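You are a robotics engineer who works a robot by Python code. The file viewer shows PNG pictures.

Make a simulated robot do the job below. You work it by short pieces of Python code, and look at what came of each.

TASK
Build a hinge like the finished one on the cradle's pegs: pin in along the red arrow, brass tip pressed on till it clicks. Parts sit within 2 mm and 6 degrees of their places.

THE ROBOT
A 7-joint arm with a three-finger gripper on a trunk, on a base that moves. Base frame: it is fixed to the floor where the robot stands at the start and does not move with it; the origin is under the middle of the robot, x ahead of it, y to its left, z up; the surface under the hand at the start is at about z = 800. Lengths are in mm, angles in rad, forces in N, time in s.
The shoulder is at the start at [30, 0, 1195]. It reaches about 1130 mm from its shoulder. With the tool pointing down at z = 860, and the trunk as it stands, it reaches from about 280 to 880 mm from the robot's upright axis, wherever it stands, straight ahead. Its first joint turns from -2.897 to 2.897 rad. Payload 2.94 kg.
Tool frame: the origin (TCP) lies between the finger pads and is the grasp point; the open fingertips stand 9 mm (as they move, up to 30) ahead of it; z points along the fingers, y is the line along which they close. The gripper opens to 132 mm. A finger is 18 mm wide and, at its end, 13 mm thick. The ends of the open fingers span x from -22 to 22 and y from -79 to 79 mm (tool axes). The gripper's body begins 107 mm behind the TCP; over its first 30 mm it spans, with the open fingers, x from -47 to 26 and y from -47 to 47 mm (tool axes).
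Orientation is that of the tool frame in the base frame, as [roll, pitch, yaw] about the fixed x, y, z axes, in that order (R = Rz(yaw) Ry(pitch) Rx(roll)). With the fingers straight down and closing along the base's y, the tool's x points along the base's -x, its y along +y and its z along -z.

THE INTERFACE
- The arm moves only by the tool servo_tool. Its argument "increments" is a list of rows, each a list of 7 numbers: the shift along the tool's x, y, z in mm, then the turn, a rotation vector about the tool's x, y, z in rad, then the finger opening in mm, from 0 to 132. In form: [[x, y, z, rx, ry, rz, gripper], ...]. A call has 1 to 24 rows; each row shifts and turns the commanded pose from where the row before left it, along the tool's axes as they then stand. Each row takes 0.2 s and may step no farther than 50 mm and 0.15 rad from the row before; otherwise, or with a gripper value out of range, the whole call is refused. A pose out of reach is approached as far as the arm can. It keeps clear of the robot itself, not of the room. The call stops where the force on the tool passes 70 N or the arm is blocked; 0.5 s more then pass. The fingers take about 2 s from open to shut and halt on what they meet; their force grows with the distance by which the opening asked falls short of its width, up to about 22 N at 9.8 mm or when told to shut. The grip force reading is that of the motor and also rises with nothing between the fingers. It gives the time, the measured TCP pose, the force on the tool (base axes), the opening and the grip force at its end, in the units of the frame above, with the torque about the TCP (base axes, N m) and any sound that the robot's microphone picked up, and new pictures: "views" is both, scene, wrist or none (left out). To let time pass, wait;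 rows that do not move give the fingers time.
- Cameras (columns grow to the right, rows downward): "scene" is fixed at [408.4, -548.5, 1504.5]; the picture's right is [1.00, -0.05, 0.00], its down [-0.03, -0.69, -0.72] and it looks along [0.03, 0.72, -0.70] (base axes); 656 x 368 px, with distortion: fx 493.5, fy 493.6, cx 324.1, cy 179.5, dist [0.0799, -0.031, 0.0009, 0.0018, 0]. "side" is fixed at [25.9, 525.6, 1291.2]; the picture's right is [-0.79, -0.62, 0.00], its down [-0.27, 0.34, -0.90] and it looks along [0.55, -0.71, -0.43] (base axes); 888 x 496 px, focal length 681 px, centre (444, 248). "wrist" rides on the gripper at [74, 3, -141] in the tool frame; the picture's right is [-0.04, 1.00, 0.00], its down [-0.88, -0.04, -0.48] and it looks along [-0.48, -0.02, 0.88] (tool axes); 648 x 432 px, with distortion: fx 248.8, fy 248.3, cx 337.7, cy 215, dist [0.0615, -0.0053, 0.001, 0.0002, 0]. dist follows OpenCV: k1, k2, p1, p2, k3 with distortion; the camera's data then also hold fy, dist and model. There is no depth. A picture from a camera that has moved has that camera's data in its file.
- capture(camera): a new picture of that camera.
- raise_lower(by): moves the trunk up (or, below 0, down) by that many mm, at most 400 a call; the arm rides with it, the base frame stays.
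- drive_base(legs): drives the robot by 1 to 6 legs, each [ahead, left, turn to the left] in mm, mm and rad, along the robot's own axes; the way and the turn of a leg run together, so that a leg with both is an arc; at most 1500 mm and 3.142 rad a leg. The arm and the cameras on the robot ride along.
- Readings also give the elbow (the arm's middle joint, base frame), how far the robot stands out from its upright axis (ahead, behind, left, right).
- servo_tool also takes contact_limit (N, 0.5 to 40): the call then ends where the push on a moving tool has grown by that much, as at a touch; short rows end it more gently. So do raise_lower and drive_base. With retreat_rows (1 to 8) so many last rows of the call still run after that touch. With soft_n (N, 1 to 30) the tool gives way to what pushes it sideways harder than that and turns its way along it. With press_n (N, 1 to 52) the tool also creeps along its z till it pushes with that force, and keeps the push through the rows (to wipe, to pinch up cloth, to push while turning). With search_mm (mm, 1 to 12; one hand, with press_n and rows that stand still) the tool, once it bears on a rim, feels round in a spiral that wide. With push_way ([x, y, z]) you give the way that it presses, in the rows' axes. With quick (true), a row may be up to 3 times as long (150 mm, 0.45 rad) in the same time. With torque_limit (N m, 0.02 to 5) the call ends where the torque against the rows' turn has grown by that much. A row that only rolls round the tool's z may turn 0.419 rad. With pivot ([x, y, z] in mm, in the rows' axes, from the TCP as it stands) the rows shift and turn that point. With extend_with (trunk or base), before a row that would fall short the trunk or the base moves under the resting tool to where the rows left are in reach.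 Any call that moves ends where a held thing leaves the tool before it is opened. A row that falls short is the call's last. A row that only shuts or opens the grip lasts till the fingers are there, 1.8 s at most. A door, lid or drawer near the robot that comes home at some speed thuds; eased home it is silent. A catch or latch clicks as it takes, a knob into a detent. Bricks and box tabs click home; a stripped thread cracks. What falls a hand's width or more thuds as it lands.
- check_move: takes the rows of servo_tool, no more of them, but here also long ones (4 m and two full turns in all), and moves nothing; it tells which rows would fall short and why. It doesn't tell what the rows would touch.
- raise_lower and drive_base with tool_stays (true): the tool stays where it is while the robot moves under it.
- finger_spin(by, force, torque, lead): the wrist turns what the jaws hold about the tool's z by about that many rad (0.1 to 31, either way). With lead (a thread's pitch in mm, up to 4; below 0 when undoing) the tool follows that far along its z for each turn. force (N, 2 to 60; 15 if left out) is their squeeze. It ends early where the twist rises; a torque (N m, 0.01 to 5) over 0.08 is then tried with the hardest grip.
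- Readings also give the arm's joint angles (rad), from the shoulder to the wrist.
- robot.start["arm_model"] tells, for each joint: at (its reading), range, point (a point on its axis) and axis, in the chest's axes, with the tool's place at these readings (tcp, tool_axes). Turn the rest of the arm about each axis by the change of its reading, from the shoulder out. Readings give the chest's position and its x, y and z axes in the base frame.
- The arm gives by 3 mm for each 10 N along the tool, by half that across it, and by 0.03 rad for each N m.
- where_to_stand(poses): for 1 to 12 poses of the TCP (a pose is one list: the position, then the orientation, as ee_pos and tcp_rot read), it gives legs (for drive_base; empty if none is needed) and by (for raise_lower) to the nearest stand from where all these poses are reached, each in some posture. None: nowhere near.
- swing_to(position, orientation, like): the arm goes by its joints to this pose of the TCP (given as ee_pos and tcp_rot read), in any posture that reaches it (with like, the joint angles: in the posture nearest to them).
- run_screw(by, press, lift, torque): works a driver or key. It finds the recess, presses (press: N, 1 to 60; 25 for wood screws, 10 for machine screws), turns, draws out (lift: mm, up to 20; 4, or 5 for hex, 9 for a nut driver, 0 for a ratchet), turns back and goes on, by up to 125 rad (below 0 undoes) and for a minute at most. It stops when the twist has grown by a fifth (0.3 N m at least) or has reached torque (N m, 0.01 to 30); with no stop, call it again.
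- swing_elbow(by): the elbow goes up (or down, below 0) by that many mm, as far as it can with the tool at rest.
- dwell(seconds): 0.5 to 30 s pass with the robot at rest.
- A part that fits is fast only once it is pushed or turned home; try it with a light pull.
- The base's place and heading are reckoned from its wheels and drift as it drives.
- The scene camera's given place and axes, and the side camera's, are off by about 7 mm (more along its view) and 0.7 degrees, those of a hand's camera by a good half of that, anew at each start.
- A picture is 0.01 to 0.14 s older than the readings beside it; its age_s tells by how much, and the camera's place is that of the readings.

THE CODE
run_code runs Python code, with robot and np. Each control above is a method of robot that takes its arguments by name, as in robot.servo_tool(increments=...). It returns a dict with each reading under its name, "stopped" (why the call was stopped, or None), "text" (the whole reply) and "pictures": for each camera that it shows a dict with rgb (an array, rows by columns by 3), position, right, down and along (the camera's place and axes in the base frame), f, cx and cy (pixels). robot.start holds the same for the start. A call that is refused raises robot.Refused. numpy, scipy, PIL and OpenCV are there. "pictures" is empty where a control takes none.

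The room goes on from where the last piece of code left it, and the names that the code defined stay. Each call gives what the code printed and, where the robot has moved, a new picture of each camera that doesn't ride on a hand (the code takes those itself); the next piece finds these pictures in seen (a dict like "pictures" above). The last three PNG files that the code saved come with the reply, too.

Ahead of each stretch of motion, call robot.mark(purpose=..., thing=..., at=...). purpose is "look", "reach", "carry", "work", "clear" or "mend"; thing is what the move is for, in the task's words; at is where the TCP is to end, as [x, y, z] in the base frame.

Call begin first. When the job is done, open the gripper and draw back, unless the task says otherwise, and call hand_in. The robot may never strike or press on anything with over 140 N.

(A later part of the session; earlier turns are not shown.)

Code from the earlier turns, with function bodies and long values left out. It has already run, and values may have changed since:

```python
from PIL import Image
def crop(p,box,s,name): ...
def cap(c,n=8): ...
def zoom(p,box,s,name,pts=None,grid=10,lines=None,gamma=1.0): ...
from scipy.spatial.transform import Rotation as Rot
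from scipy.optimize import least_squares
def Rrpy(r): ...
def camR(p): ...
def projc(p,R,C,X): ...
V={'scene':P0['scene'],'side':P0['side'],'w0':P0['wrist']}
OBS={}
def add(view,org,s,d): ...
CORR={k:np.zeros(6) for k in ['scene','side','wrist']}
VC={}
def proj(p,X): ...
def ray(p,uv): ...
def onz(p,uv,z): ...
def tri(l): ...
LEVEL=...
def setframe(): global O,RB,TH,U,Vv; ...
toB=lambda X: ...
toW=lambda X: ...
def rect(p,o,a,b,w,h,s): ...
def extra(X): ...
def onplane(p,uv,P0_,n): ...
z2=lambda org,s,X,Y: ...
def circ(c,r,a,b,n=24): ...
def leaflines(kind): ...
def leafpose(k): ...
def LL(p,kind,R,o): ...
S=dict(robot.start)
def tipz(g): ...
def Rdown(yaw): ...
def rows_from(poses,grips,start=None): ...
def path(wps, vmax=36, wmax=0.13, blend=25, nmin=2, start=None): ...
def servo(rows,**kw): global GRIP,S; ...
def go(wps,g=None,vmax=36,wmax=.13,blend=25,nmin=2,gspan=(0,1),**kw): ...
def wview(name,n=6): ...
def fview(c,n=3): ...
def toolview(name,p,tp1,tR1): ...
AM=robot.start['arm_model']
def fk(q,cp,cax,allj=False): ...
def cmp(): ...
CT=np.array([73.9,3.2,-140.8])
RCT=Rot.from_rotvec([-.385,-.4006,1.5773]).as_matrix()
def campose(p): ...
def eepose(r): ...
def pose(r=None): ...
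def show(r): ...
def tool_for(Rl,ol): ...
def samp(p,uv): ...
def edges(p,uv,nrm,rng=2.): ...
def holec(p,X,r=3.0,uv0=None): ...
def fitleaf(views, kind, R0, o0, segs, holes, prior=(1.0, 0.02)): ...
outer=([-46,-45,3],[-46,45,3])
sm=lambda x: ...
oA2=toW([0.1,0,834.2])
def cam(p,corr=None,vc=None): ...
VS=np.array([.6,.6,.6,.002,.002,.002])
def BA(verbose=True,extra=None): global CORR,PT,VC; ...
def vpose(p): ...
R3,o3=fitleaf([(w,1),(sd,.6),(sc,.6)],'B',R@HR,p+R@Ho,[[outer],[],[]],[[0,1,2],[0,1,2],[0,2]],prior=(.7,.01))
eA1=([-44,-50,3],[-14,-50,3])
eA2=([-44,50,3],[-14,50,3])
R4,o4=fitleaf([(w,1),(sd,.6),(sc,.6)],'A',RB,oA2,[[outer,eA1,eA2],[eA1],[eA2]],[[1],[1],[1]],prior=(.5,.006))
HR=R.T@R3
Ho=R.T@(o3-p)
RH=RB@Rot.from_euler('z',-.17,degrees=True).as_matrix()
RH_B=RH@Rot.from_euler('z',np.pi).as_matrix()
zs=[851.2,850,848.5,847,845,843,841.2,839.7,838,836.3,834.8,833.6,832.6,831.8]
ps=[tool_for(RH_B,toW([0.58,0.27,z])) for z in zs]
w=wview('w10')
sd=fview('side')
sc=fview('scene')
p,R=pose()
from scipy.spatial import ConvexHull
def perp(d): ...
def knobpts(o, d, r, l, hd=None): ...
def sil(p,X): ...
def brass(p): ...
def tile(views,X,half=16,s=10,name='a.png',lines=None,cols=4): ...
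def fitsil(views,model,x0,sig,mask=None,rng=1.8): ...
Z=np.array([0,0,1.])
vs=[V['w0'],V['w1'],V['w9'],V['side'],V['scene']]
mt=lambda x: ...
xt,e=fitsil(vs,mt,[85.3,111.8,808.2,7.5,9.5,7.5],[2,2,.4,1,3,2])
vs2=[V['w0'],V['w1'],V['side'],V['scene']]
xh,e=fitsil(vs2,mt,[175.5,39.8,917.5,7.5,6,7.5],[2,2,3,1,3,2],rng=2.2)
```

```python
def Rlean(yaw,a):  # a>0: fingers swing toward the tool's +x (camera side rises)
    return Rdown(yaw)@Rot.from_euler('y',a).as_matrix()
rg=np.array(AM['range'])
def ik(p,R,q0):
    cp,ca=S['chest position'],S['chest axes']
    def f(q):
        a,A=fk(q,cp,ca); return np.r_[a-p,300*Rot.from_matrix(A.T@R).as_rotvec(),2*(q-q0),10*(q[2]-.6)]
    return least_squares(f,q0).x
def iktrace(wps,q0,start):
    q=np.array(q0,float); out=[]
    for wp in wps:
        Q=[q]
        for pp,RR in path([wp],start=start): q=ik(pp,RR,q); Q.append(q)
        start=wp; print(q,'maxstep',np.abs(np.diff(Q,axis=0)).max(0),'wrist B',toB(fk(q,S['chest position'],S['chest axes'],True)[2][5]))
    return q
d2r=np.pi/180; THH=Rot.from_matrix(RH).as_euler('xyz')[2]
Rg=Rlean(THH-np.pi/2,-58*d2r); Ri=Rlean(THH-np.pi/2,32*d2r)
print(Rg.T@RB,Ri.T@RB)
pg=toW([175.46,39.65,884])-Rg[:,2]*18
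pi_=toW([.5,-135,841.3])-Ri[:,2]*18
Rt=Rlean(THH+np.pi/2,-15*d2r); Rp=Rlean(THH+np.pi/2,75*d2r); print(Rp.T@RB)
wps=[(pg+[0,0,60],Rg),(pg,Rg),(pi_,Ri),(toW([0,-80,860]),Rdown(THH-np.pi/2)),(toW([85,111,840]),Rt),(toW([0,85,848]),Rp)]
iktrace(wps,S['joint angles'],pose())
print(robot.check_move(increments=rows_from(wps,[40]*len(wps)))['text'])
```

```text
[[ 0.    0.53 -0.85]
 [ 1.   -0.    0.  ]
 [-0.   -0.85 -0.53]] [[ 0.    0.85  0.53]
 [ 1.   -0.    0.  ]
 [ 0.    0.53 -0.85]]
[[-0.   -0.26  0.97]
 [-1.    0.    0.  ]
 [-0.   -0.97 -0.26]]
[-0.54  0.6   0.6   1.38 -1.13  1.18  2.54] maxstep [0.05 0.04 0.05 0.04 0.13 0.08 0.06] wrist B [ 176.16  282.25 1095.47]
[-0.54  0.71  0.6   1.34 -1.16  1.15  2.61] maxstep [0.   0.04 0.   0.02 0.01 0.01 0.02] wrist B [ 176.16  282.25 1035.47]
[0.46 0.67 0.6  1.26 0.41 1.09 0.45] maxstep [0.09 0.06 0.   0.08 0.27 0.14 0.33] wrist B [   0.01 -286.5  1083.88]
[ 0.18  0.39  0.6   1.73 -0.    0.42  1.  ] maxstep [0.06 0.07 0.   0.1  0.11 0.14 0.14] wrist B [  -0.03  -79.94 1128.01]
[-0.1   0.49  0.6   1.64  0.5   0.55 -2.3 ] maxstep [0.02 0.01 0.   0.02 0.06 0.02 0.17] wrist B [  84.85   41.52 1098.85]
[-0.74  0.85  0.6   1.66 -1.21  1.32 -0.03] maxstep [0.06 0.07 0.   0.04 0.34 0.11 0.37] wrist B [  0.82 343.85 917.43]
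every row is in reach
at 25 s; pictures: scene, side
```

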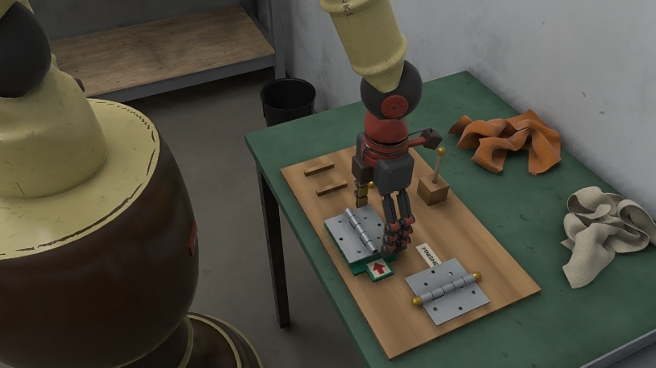

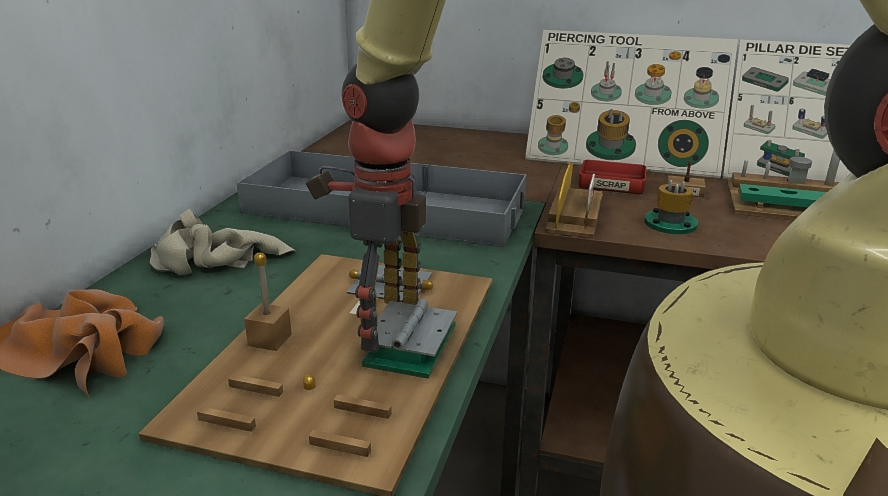

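```python
def boxpts(x,y,z,st=6):
    g=[np.linspace(a,b,max(2,int((b-a)/st)+1)) for a,b in (x,y,z)]; return np.array(np.meshgrid(*g)).reshape(3,-1).T
def handpts(g):
    tz=tipz(g); h=g/2
    return np.vstack([boxpts((-9,9),(-h-13,-h),(tz-22,tz),3),boxpts((4,22),(h,h+13),(tz-22,tz),3),boxpts((-22,-4),(h,h+13),(tz-22,tz),3),boxpts((-11,11),(-h-22,-h),(tz-90,tz-22)),boxpts((-24,24),(h,h+22),(tz-90,tz-22)),
       boxpts((-47,27),(-48,48),(-185,-107),10),boxpts((25,102),(-16,22),(-178,-128),10),boxpts((-48,48),(-48,48),(-315,-185),16)])
OB={'board':((-60,220),(-204,235),(700,808.3)),'table':((-100,500),(-600,420),(700,800.5)),'cradle':((-42,43),(-60,60),(800,816.5)),'arrow':((-18,19),(-86,-47),(800,817.6)),'top':((-28,29),(-47,48),(800,834.3)),'leaves':((-46,47),(-50,50.5),(834,837.4)),'barrel':((-6.6,7.6),(-50,50.3),(834,848.4)),
 'block':((155,195),(19,60),(800,848.6)),'pin':((171.5,179.5),(35.6,43.6),(848,920)),'head':((168.4,182.5),(32.6,46.6),(918.5,932)),'tip':((78,92.3),(104.4,118.5),(800,824.5)),'fin':((14,143),(-152,-136),(800,824)),'rests':((-24,172),(130,200),(800,820.6))}
def clear(ps,gs,skip=(),held=None):
    best={}
    for (q,Q),g in zip(ps,gs):
        H=handpts(g) if held is None else held; X=toB(H@Q.T+q)
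        for k,b in OB.items():
            if k in skip: continue
            b=np.array(b); d=np.linalg.norm(np.maximum(0,np.maximum(b[:,0]-X,X-b[:,1])),axis=1).min(); best[k]=min(best.get(k,1e9),round(float(d),1))
    print({k:v for k,v in best.items() if v<40}); return min(best.values())
def slerp(A,B,f): return A@Rot.from_rotvec(Rot.from_matrix(A.T@B).as_rotvec()*f).as_matrix()
p,R=pose()
robot.mark(purpose='clear',thing='two-knuckle hinge leaf',at=(p+[0,0,40]).tolist())
servo([[0,0,0,0,0,0,112]])
p,R=pose()
pg=toW([175.46,39.65,886])-Rg[:,2]*17.5
wps=[(p+[0,0,45],R),(toW([115,105,945]),slerp(R,Rg,.65)),(pg-Rg[:,2]*40,Rg)]
ps=path(wps,36,.135,20); f=np.clip((np.arange(1,len(ps)+1)/len(ps)-.2)/.7,0,1); print(len(ps))
if clear(ps[1:],(112+(34-112)*f)[1:])>5:
    robot.mark(purpose='reach',thing='pin',at=pg.tolist())
    go(wps,g=34,vmax=36,wmax=.135,blend=20,gspan=(.2,.9))
    w=wview('w11'); sd=fview('side'); sc=fview('scene')
    zoom(w,(0,0,648,432),2.2,'c.png',grid=50,pts=proj(w,np.array([PT[n] for n in ['k1','k2','k3','k4','phole','qA1','qA2','qB1','qB2','Fh1','Fh2','Fh3']])),lines=[sil(w,knobpts(toW([175.47,39.57,919]),Z,7,6,6.5))])
    zoom(sc,(315,195,405,285),10,'a.png',lines=LL(sc,'B',RH_B,toW([.55,.27,834.3]))+LL(sc,'A',R4,o4))
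```

```text
t 25.6 stop None posB [ 33.12   1.26 853.96] F_B [0.43 0.26 0.2 ] T_B [0.04 0.01 0.  ] gap 111.7 grip 0.0 q [0.016, 0.353, 0.648, 1.744, 0.01, 0.391, 2.73] {'mean force': [0.43, 0.29, -0.69]}
17
{'top': 36.4, 'leaves': 32.9, 'barrel': 22.4, 'block': 36.6, 'pin': 10.1, 'head': 5.2}
t 29.6 stop None posB [174.05  86.71 917.43] F_B [ 0.45  0.03 -0.8 ] T_B [-0.01  0.01  0.  ] gap 34.4 grip 0.0 q [-0.59, 0.693, 0.529, 1.414, -1.115, 1.183, 2.606] {}
  err B [-1.55 -1.7   0.95] rot deg B [-0.13  0.27 -0.15]
at 30 s; pictures: scene, side, c.png, a.png
```

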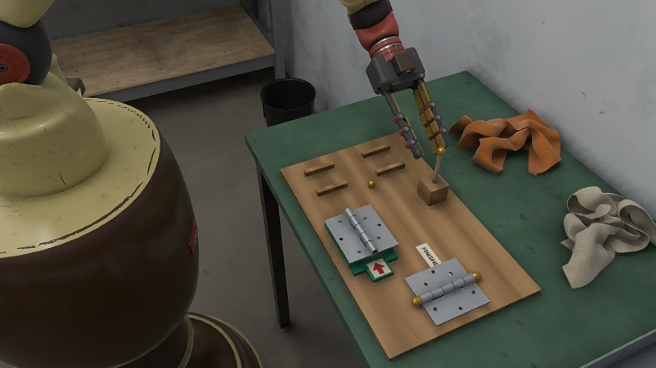

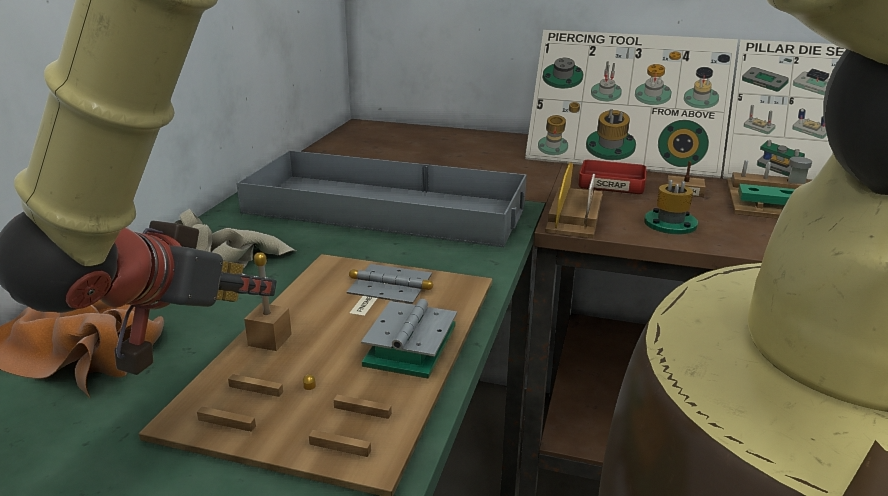

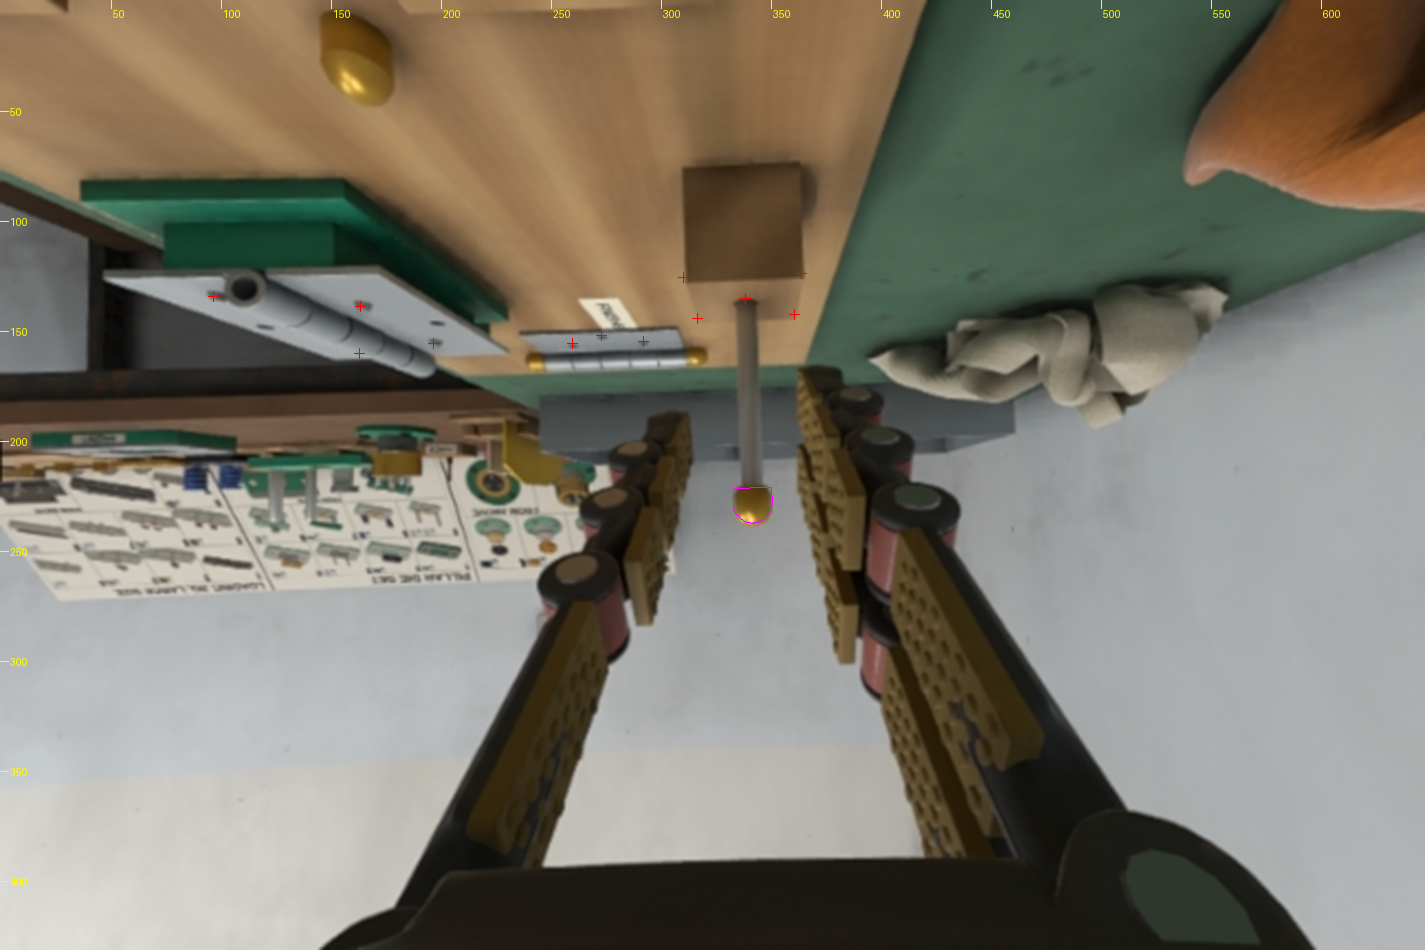

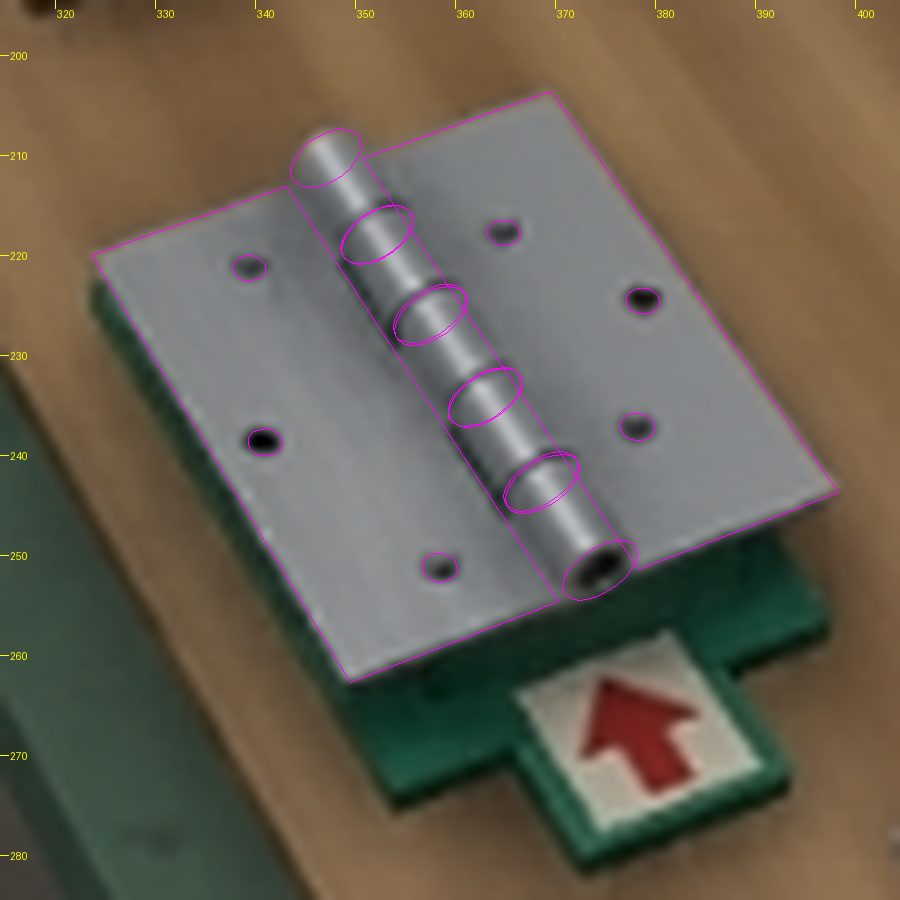

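```python
zoom(w,(25,0,245,180),6.5,'a.png')
zoom(w,(280,60,410,250),7,'b.png')
zoom(sd,(345,275,475,385),9,'c.png')
```

```text
at 30 s; pictures: a.png, b.png, c.png
```

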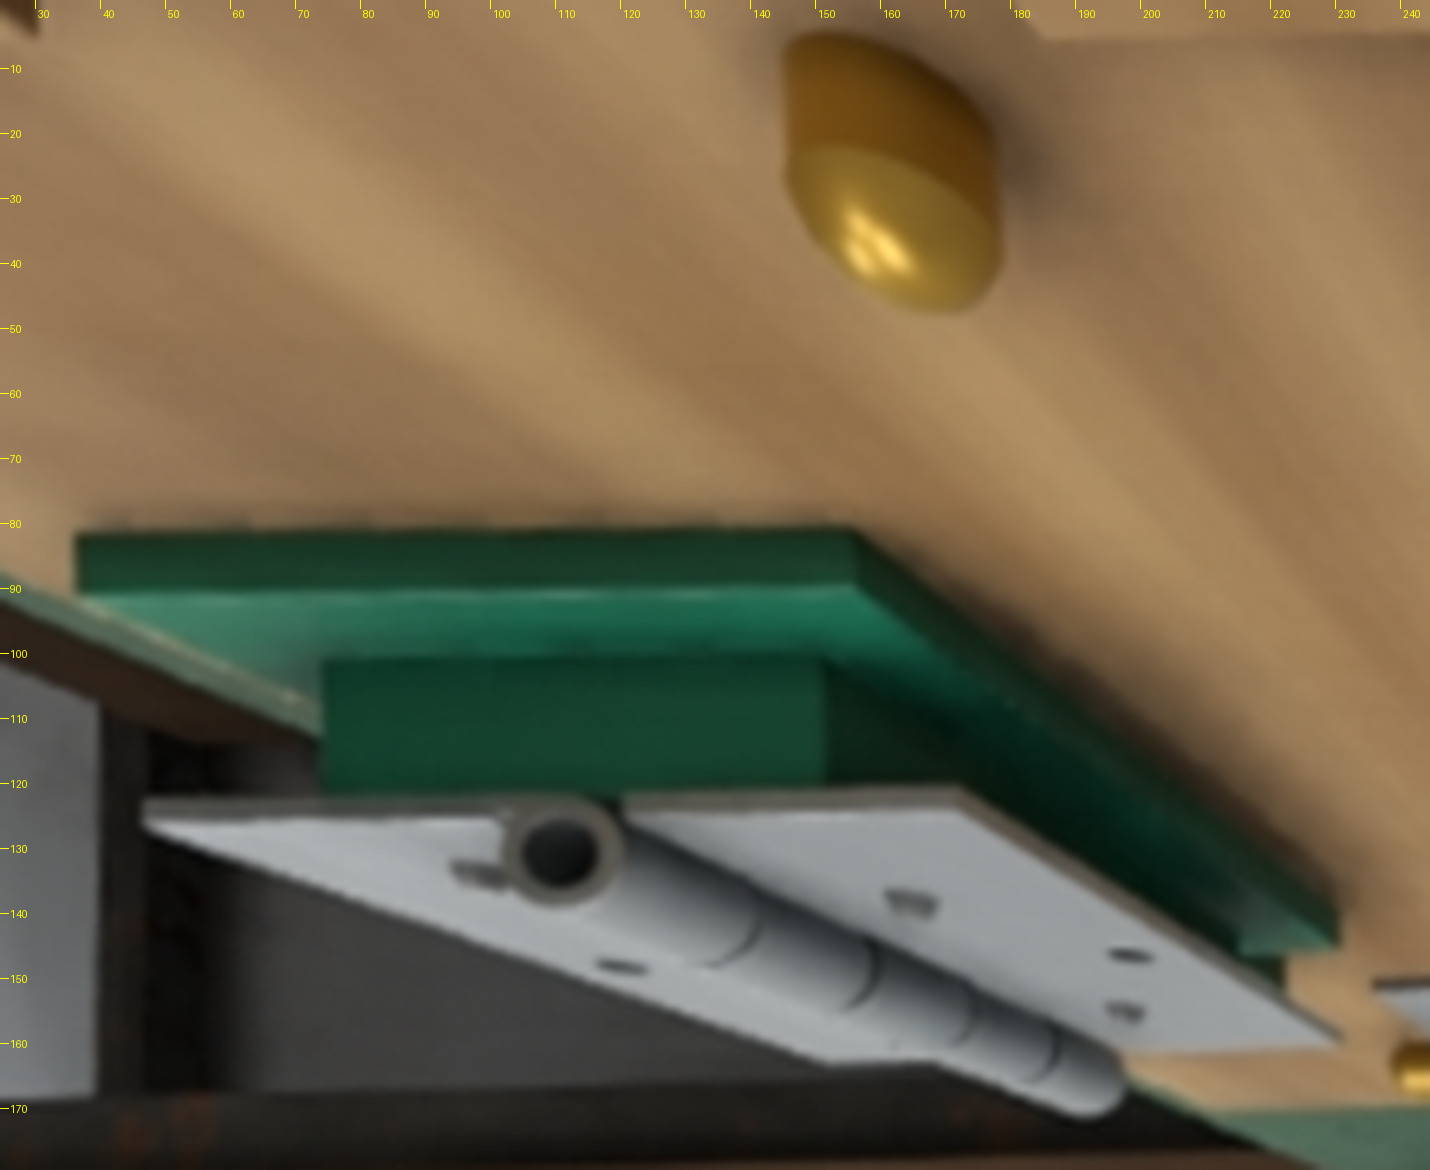

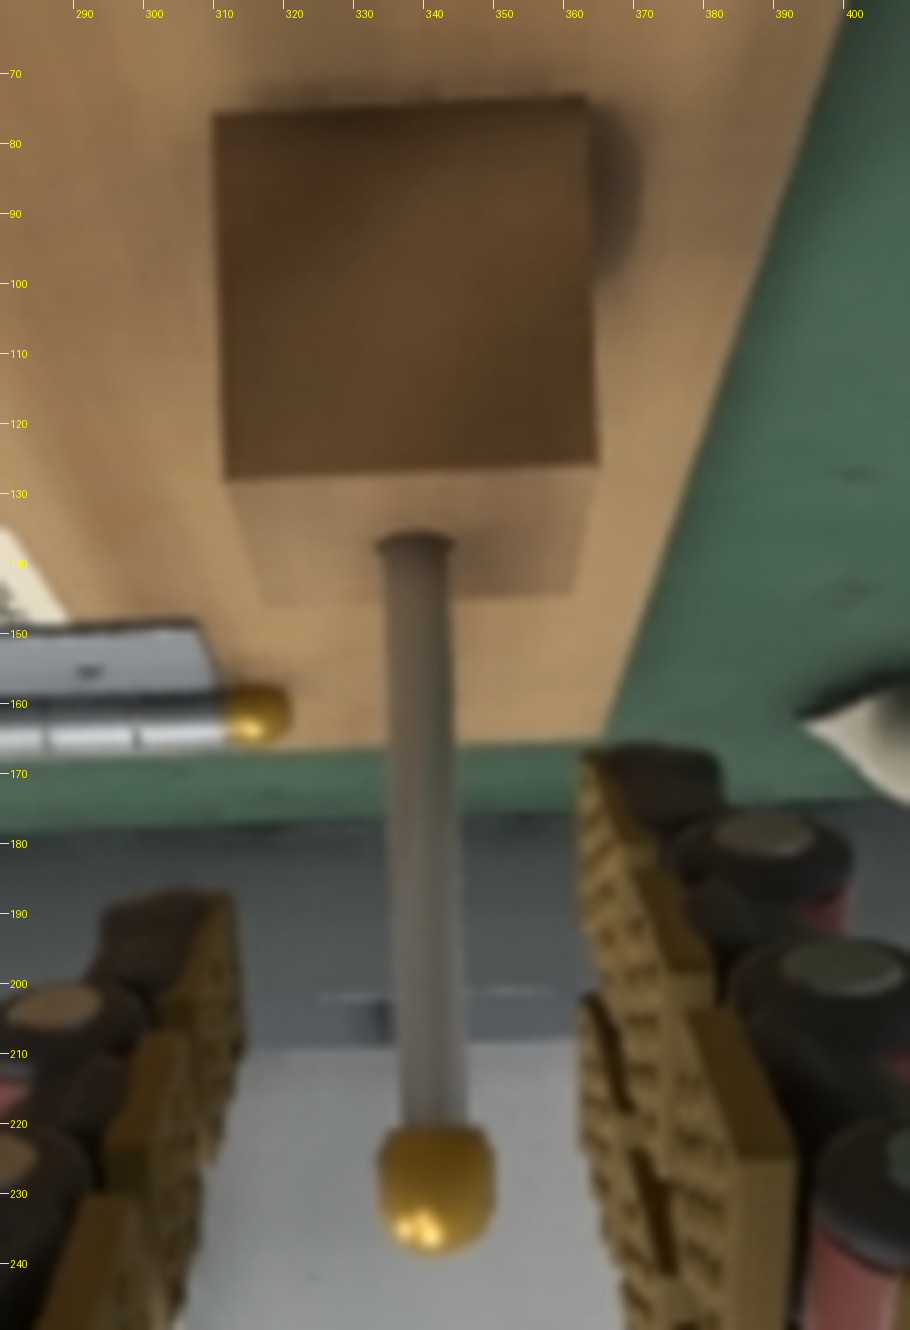

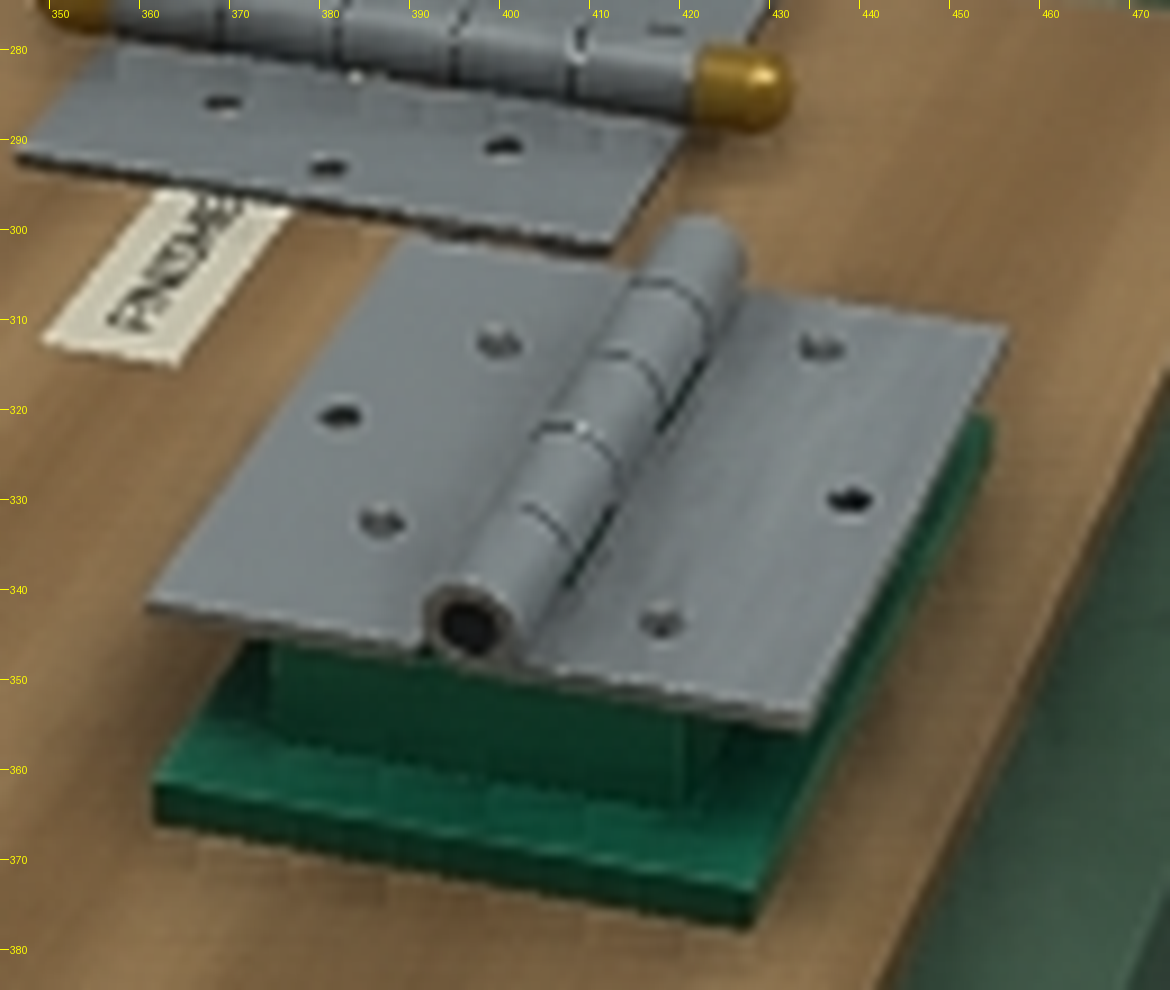

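```python
add('w11',(25,0),6.5,dict(cb2=(76,594),cb3=(856,585),cb4=(1340,950),bore2=(561,853),HA2=(141,821),HB2=(958,808),HB1=(1340,1046),HAh=(621,967),HBh=(1130,955)))
add('w11',(280,60),7,dict(k2=(224,481),k3=(600,463),phole=(416,547)))
add('side',(345,275),9,dict(bore2=(469,624),HA2=(808,714),HB2=(145,598),HAh=(849,500),HBh=(341,415),HA1=(1010,327)))
add('scene',(315,195),10,dict(bore1=(598,568),HAh=(263,441),HBh=(643,300),HA2=(91,256),HB2=(551,92),HB1=(839,490),HA1=(350,682)))
add('w9',(200,150),5,dict(HAh=(707,596)))
for v in ['scene','side','w0']:
    OBS.pop((v,'tip'),None); OBS.pop((v,'head'),None)
LEVEL.append(['HA2','HB2','HA1','HB1','HAh','HBh'])
BA(True,extra)
for n in ['b1','ct3','ct4','qA1','qA2','qB1','qB2','bore2','HA1','HA2','HB1','HB2','HAh','HBh','phole','k2','k3']: print(n,toB(PT[n]))
print('bore1',toB(onplane(V['scene'],OBS[('scene','bore1')],toW([0,-49.9,0]),Vv)))
p,R=vpose(w); print('tcp',toB(p))
for nm,xy in dict(headtop=(436,1253),headL=(376,1180),headR=(496,1180),under=(434,1126),shL=(399,1100),shR=(467,1100),bL=(384,580),bR=(451,580)).items():
    X=onplane(w,z2((280,60),7,*xy),PT['phole'],Vv); print(nm,toB(X),(X-p)@R)
for nm,xy in dict(bl=(522,853),br=(600,853),ol=(500,853),orr=(622,853),ot=(558,908)).items(): print(nm,toB(onplane(w,z2((25,0),6.5,*xy),PT['bore2'],Vv)))
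for nm,xy,x in [('T1',(232,893),9),('T2',(246,1055),-9),('G1',(580,750),22),('H1',(580,995),-4)]: print(nm,(onplane(w,z2((280,60),7,*xy),p+R[:,0]*x,R[:,0])-p)@R)
vs=[V['w1'],V['w9'],V['w11'],V['side'],V['scene']]
tile(vs,toW([xt[0],xt[1],816]),half=26,lines=lambda p:[sil(p,mt([85.25,111.44,808.2,7,9,7])),proj(p,circ(toW([85.25,111.44,817.2]),7,U,Vv))],cols=3,s=9)
```

```text
scene [-0.68  5.12 -0.13] [-0.83 -0.07  0.26]
side [ 4.13 -2.52 -1.25] [-0.22  0.15 -0.49]
wrist [-0.1  -1.9   5.44] [ 0.26 -0.09  0.07]
scene rms 0.25 [] 
side rms 0.28 [] 
side1 rms 0.55 [] 
w0 rms 0.25 [] (array([ 0.62,  0.1 , -0.53]), array([ 0.49, -0.32, -1.14]))
w1 rms 0.21 [] (array([0.02, 0.14, 0.14]), array([-0.05,  0.72, -0.6 ]))
w11 rms 0.20 [] (array([-0.44,  0.21, -0.32]), array([0.92, 0.12, 1.01]))
w2 rms 0.08 [] (array([ 0.24,  0.17, -0.04]), array([ 0.33, -0.48,  0.17]))
w4 rms 0.44 [('Fc2', np.float64(0.9))] (array([0.53, 0.34, 0.81]), array([-0.15, -2.04, -0.13]))
w7 rms 0.10 [] (array([-0.64, -0.31, -0.15]), array([-0.5 ,  1.08, -0.21]))
w9 rms 0.22 [] (array([-0.36, -0.5 ,  0.19]), array([-0.14,  0.79, -0.67]))
b1 [ -59.3  -203.03  809.26]
ct3 [ 29.01  47.59 835.38]
ct4 [ 28.8  -46.89 835.57]
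qA1 [-21.57 -35.6  841.91]
qA2 [-21.25  36.25 841.89]
qB1 [ 22.44 -23.67 841.91]
qB2 [ 22.73  24.33 841.99]
bore2 [  0.82  49.65 843.27]
HA1 [-45.67 -49.8  838.9 ]
HA2 [-45.27  49.97 838.8 ]
HB1 [ 45.87 -49.51 838.79]
HB2 [ 46.32  49.67 838.77]
HAh [-36.36   0.3  838.9 ]
HBh [ 37.17  -0.04 838.92]
phole [175.53  39.47 849.89]
k2 [155.39  58.9  849.27]
k3 [195.18  59.43 849.59]
bore1 [ -0.16 -49.9  843.78]
tcp [173.77  86.93 916.96]
headtop [175.    39.47 932.67] [-38.44   1.36  31.97]
headL [168.38  39.47 924.07] [-31.13  -5.21  36.55]
headR [182.18  39.47 924.54] [-31.54   8.58  36.22]
under [175.27  39.47 918.07] [-26.05   1.7   39.68]
shL [171.33  39.47 914.93] [-23.37  -2.22  41.37]
shR [179.18  39.47 915.2 ] [-23.62   5.62  41.18]
bL [171.6   39.47 853.72] [28.58 -1.66 73.74]
bR [179.44  39.47 854.06] [28.27  6.18 73.51]
bl [ -3.58  49.65 843.09]
br [  5.19  49.65 843.25]
ol [ -6.05  49.65 843.04]
orr [  7.68  49.65 843.29]
ot [  0.45  49.65 849.75]
T1 [  9.   -17.21  26.33]
T2 [ -9.   -17.41  26.14]
G1 [22.   17.22 26.44]
H1 [-4.   17.34 26.88]
at 30 s; pictures: a.png
```

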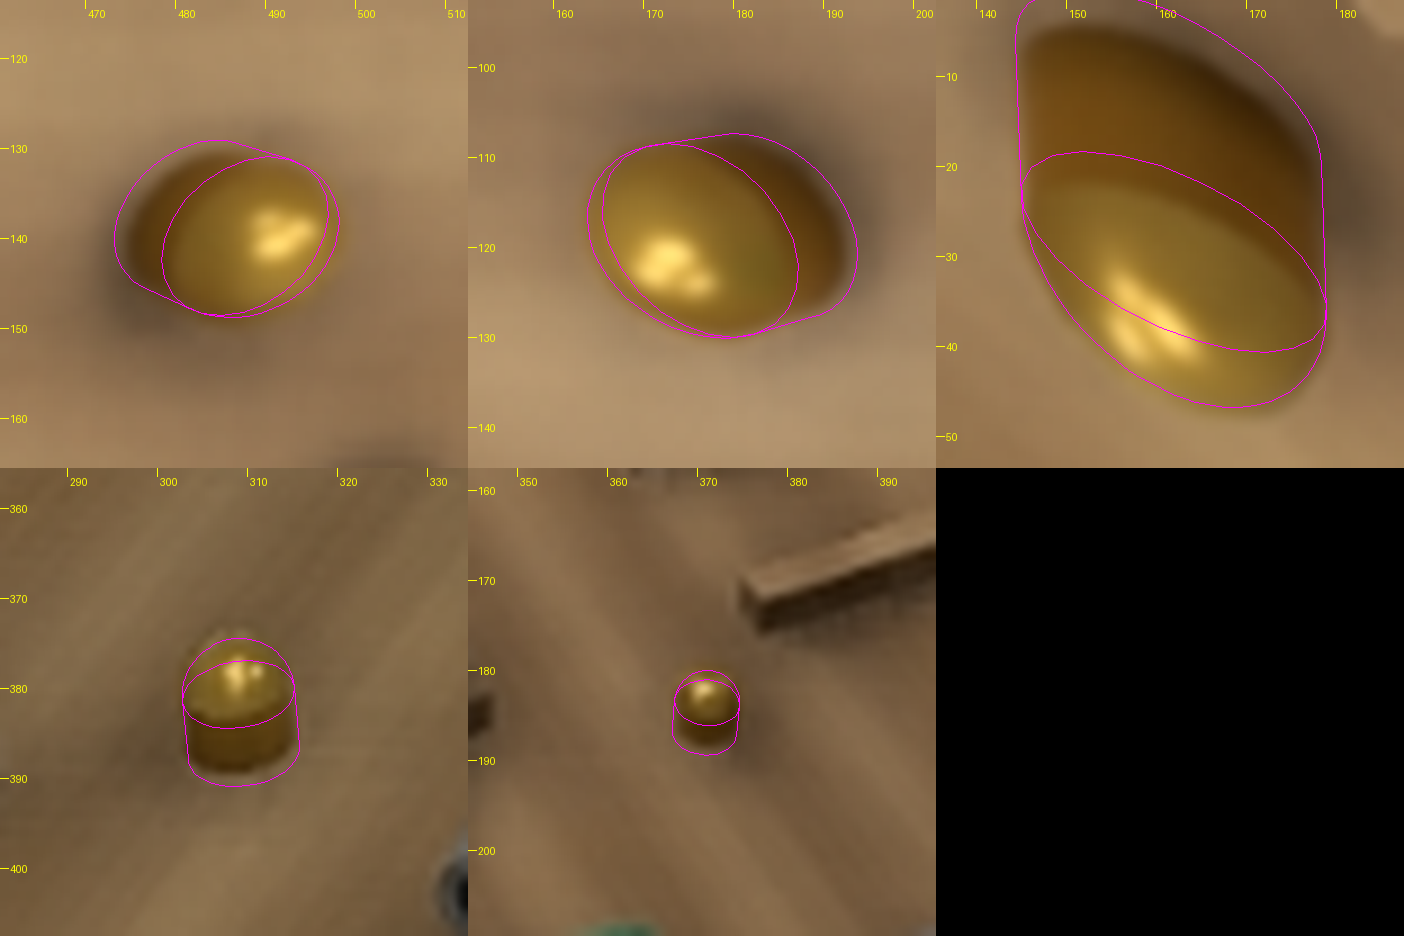

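```python
for k in OB:
    b=np.array(OB[k],float); b[2]+=1.3; OB[k]=b
p,R=vpose(w)
pg=toW([175.4,39.5,886])-Rg[:,2]*15.5
ps=path([(pg,Rg)],vmax=16,start=(p,R))
robot.mark(purpose='reach',thing='pin',at=pg.tolist())
servo(rows_from(ps,np.linspace(32,20,len(ps)),(p,R))+[[0,0,0,0,0,0,0]])
w=wview('w12'); sd=fview('side'); sc=fview('scene')
zoom(w,(280,60,410,290),5,'b.png')
zoom(sd,(200,240,320,360),8,'c.png')
zoom(sc,(390,110,480,210),9,'a.png')
```

```text
t 31.5 stop None posB [176.09  52.39 893.49] F_B [ 0.53 -0.54 -0.3 ] T_B [ 0.01 -0.   -0.02] gap 8.0 grip 21.9 q [-0.534, 0.719, 0.552, 1.4, -1.18, 1.141, 2.63] {}
at 32 s; pictures: scene, side, b.png, c.png, a.png
```

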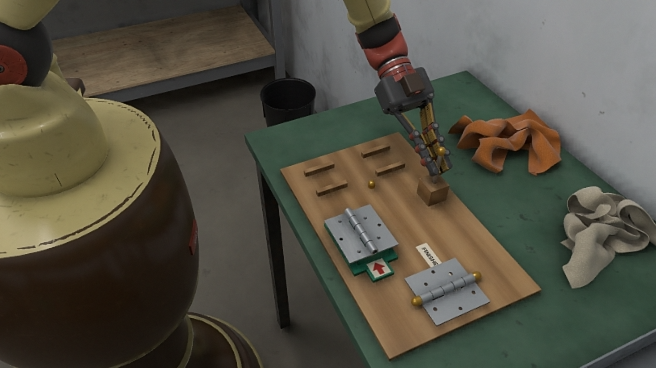

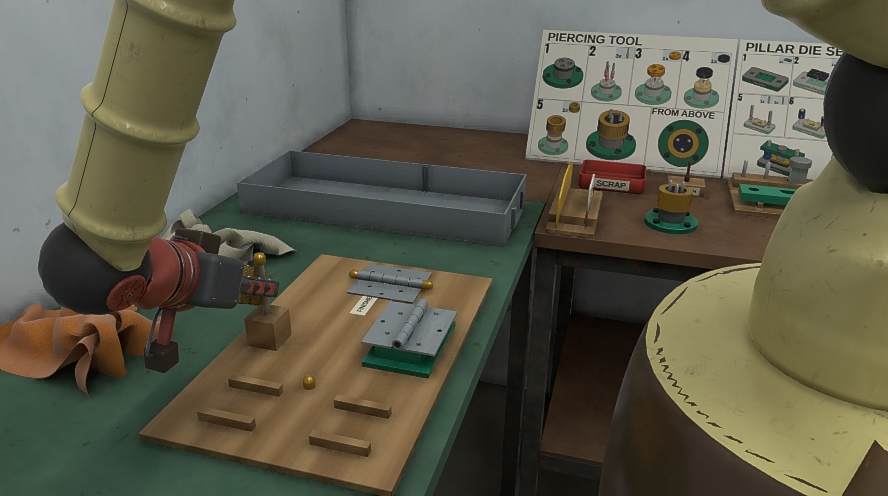

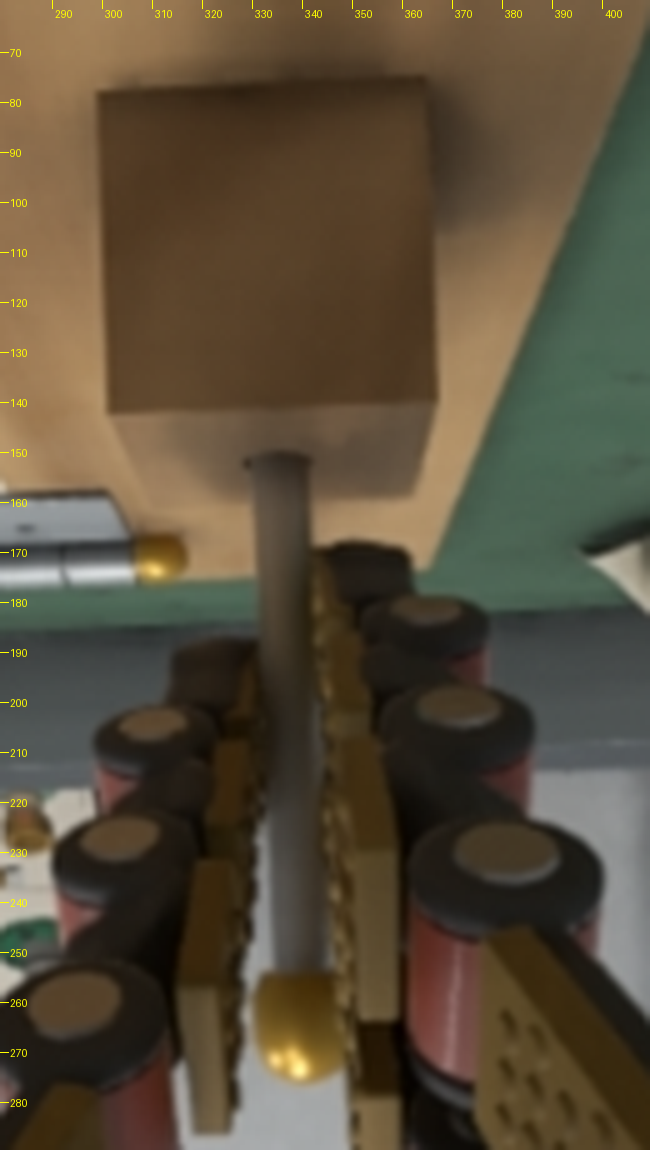

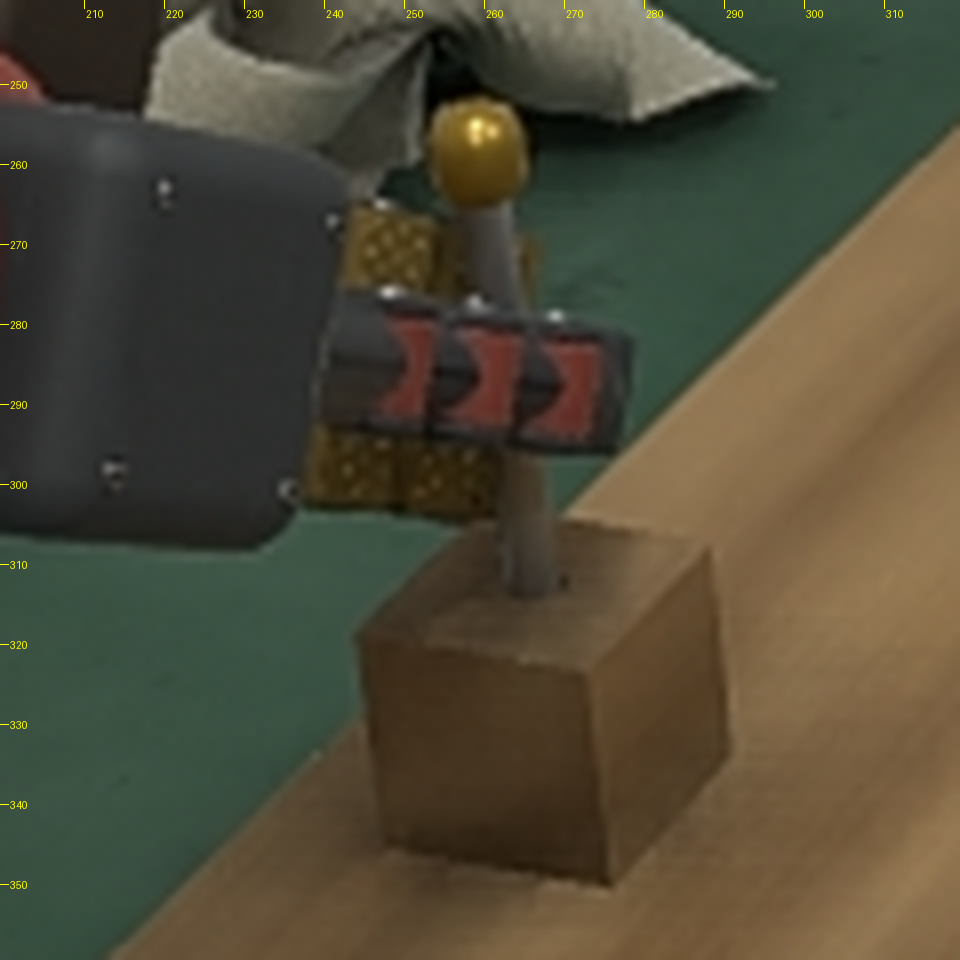

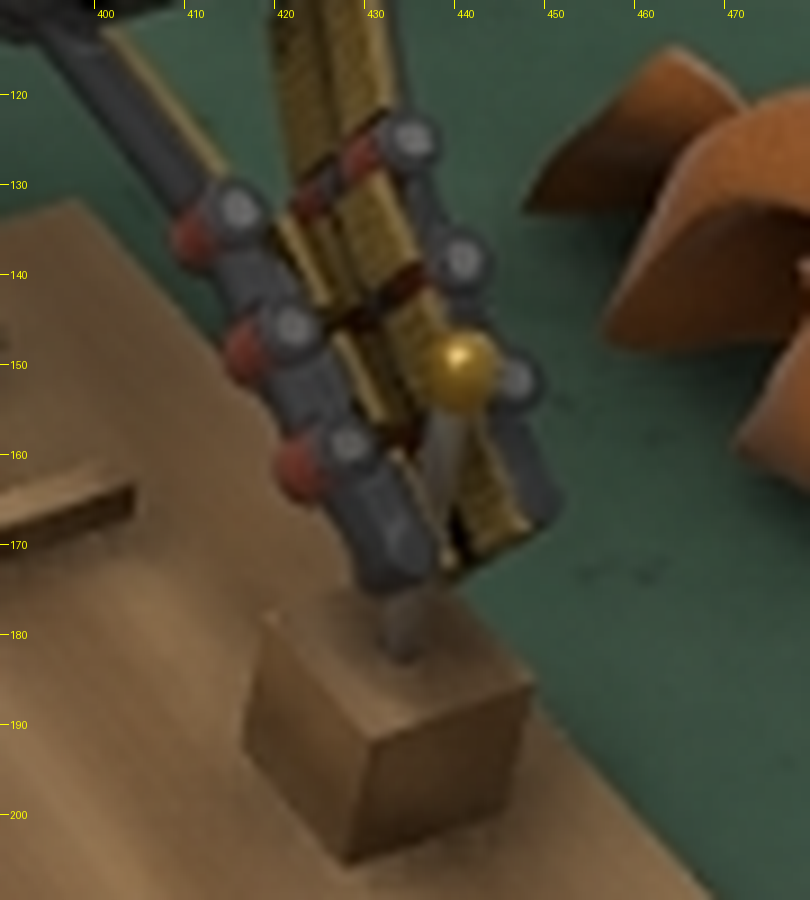

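```python
def locate(p,obs,sig=.3,prior=None):
    # obs: list of (world point, uv)
    X=np.array([o[0] for o in obs]); uv=np.array([o[1] for o in obs]); pr=VS if prior is None else prior
    f=lambda x:np.r_[((projc(p,*cam(p,None,x),X)-uv)/sig).ravel(),x/pr]
    s=least_squares(f,np.zeros(6),x_scale=pr,loss='soft_l1',f_scale=2); p['vc']=s.x
    print('locate',s.x[:3]@RB,s.x[3:]@RB*1000,'res',np.linalg.norm(proj(p,X)-uv,axis=1))
locate(w,[(PT['k2'],z2((280,60),5,107,415)),(PT['k3'],z2((280,60),5,439,401)),(PT['phole'],z2((280,60),5,279,465)),(PT['Fc2'],z2((280,60),5,108,493))])
p,R=vpose(w); print(toB(p))
PD=R.T@(-Z); PO=R.T@(toW([175.6,39.6,810])-p); print(PD,PO,PO-PD*PO[0]/PD[0])
PD[1]=0; PD/=np.linalg.norm(PD); PO[1]=0
AX=RH[:,1]; B2=PT['bore2'].copy(); B1=B2-AX*99.7; print(toB(B1))
def pinpose(tipw,d=None):
    d=AX if d is None else d; y=np.cross(d,Z); y/=np.linalg.norm(y)
    yt=np.array([0,1.,0]); yt=yt-PD*(yt@PD); yt/=np.linalg.norm(yt)
    Rr=np.c_[d,y,np.cross(d,y)]@np.c_[PD,yt,np.cross(PD,yt)].T
    return tipw-Rr@PO,Rr
q,Ri=pinpose(B1-AX*9)
wps=[(p+[0,0,82],R),(toW([70,-110,945]),slerp(R,Ri,.62)),(q+[0,0,14]-AX*4,Ri),(q,Ri)]
up=[(p+[0,0,z],R) for z in [4,13,27,45]]
ps=path(wps,30,.135,20,start=up[-1]); ps=up+[ps[1]]+ps[2:]
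pinpts=np.vstack([circ(PO-PD*s,4,*perp(PD),8) for s in np.linspace(0,122,30)])
print(len(ps)); print(np.array([toB(a+A@PO) for a,A in ps]))
c1=clear(ps,[8]*len(ps),skip=('pin','head')); c2=clear(ps[3:],[8]*len(ps),skip=('pin','head'),held=pinpts)
rows=rows_from(ps,[0]*len(ps),(p,R)); print(robot.check_move(increments=rows[:24])['text'])
```

```text
locate [-0.04  0.15 -0.17] [-3.04  0.89  0.01] res [0.14 0.07 0.29 1.05]
[176.04  52.5  893.81]
[0.85 0.   0.53] [64.41 -0.21 55.15] [ 0.   -0.43 15.19]
[  0.52 -50.05 843.27]
19
[[175.81  39.6  814.  ]
 [175.81  39.6  823.  ]
 [175.81  39.6  837.  ]
 [175.81  39.6  855.  ]
 [175.01  38.99 881.66]
 [165.91  32.08 888.29]
 [151.92  21.51 884.25]
 [137.93  10.84 881.61]
 [123.94  -0.11 880.34]
 [109.96 -11.5  880.4 ]
 [ 95.98 -23.5  881.73]
 [ 82.   -36.28 884.23]
 [ 67.77 -46.56 884.76]
 [ 52.88 -49.22 878.49]
 [ 37.87 -51.58 871.72]
 [ 22.86 -55.19 865.59]
 [  8.07 -59.93 859.62]
 [  0.8  -61.37 851.98]
 [  0.49 -59.05 843.27]]
{'board': 11.7, 'table': 19.5, 'arrow': 34.9, 'block': 14.7, 'fin': 0.0}
{'board': 29.7, 'table': 37.5, 'cradle': 21.5, 'arrow': 20.4, 'top': 12.6, 'leaves': 9.1, 'barrel': 9.0, 'block': 5.1, 'fin': 18.7}
every row is in reach
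at 32 s; pictures: scene, side
```

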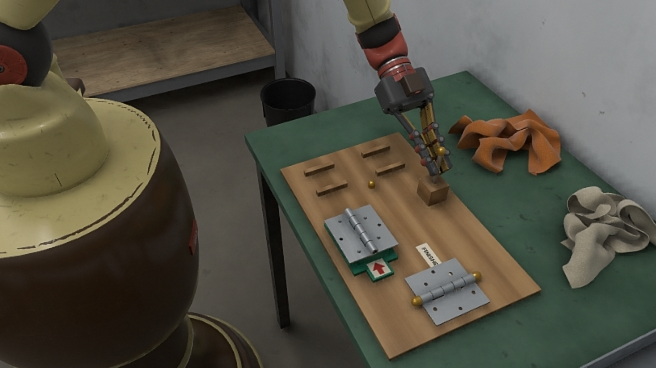

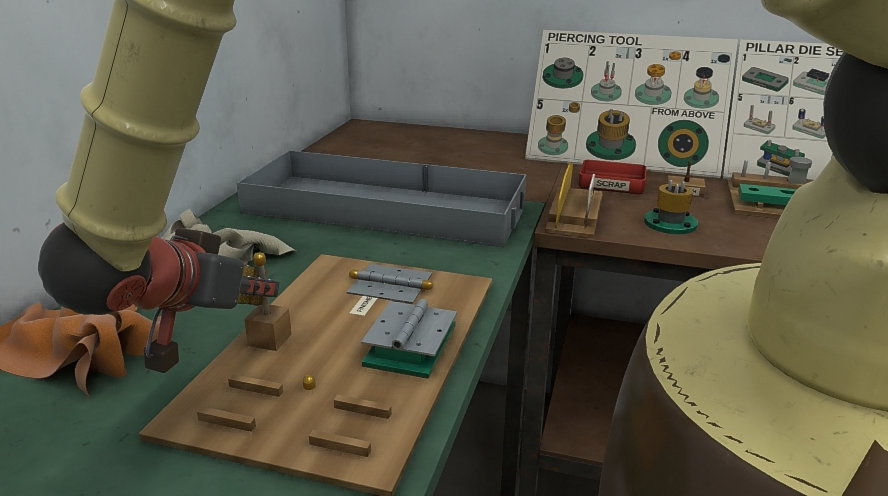

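```python
ROLL=-20*d2r
def pinpose(tipw,d=None):
    d=AX if d is None else d; y=np.cross(d,Z); y/=np.linalg.norm(y); y=Rot.from_rotvec(d*ROLL).apply(y)
    yt=np.array([0,1.,0]); yt=yt-PD*(yt@PD); yt/=np.linalg.norm(yt)
    Rr=np.c_[d,y,np.cross(d,y)]@np.c_[PD,yt,np.cross(PD,yt)].T
    return tipw-Rr@PO,Rr
q,Ri=pinpose(B1-AX*17); print(Ri.T@RB)
wps=[(p+[0,0,78],R),(toW([70,-115,945]),slerp(R,Ri,.62)),(q+[0,0,16]-AX*3,Ri),(q,Ri)]
up=[(p+[0,0,z]-.3*U,R) for z in [4,12,24,38,52]]
ps=up+path(wps,30,.135,18,start=up[-1])[1:]
print(len(ps))
c1=clear(ps,[8]*len(ps),skip=('pin','head')); c2=clear(ps[4:],[8]*len(ps),skip=('pin','head'),held=pinpts)
ins=[pinpose(B1+AX*s) for s in np.arange(-17,49,3)]; c3=clear(ins,[8]*len(ins),skip=('pin','head'))
iktrace(wps,S['joint angles'],(p,R))
rows=rows_from(ps,[0]*len(ps),(p,R)); ck=robot.check_move(increments=rows[:24])['text']; print(ck)
if min(c1,c2,c3)>1 and 'every row' in ck:
    robot.mark(purpose='carry',thing='pin',at=q.tolist())
    servo(rows)
    w=wview('w13'); sd=fview('side'); sc=fview('scene'); p,R=pose(); print(toB(q),toB(p+R@PO),(R@PD)@RB)
    def pinlines(v,o,d): 
        a,b=perp(d); return [proj(v,circ(o,4,a,b)),sil(v,np.vstack([circ(o,4,a,b),circ(o-108.5*d,4,a,b)])),sil(v,knobpts(o-108.5*d,-d,7,7))]
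    zoom(w,(0,0,648,432),2.2,'c.png',grid=50,lines=pinlines(w,p+R@PO,R@PD)+[proj(w,circ(B1,r,U,Z)) for r in (4.4,7)])
    zoom(sd,(385,235,485,335),10,'b.png')
```

```text
[[-0.18  0.85  0.5 ]
 [ 0.94 -0.    0.34]
 [ 0.29  0.53 -0.8 ]]
20
{'board': 13.6, 'table': 21.4, 'block': 14.7, 'fin': 1.4}
{'board': 29.9, 'table': 37.7, 'cradle': 22.8, 'arrow': 20.6, 'top': 20.4, 'leaves': 17.1, 'barrel': 17.0, 'block': 12.1, 'fin': 18.9}
{'board': 13.6, 'table': 21.4, 'cradle': 15.3, 'arrow': 4.3, 'top': 12.8, 'leaves': 8.5, 'barrel': 4.7, 'fin': 0.0}
[-0.53  0.56  0.6   1.4  -1.13  1.19  2.51] maxstep [0.   0.05 0.04 0.04 0.01 0.01 0.03] wrist B [ 176.22  280.29 1113.01]
[0.22 0.26 0.6  1.68 0.24 0.4  0.69] maxstep [0.11 0.07 0.   0.08 0.45 0.15 0.53] wrist B [  10.68 -104.02 1206.13]
[ 0.58  0.6   0.6   1.41  0.71  0.98 -0.03] maxstep [0.08 0.08 0.   0.07 0.14 0.13 0.19] wrist B [ -82.57 -294.85 1085.42]
[ 0.58  0.63  0.6   1.41  0.72  0.96 -0.05] maxstep [0.   0.01 0.   0.   0.01 0.01 0.01] wrist B [ -82.56 -291.85 1069.42]
every row is in reach
at 32 s; pictures: scene, side
```

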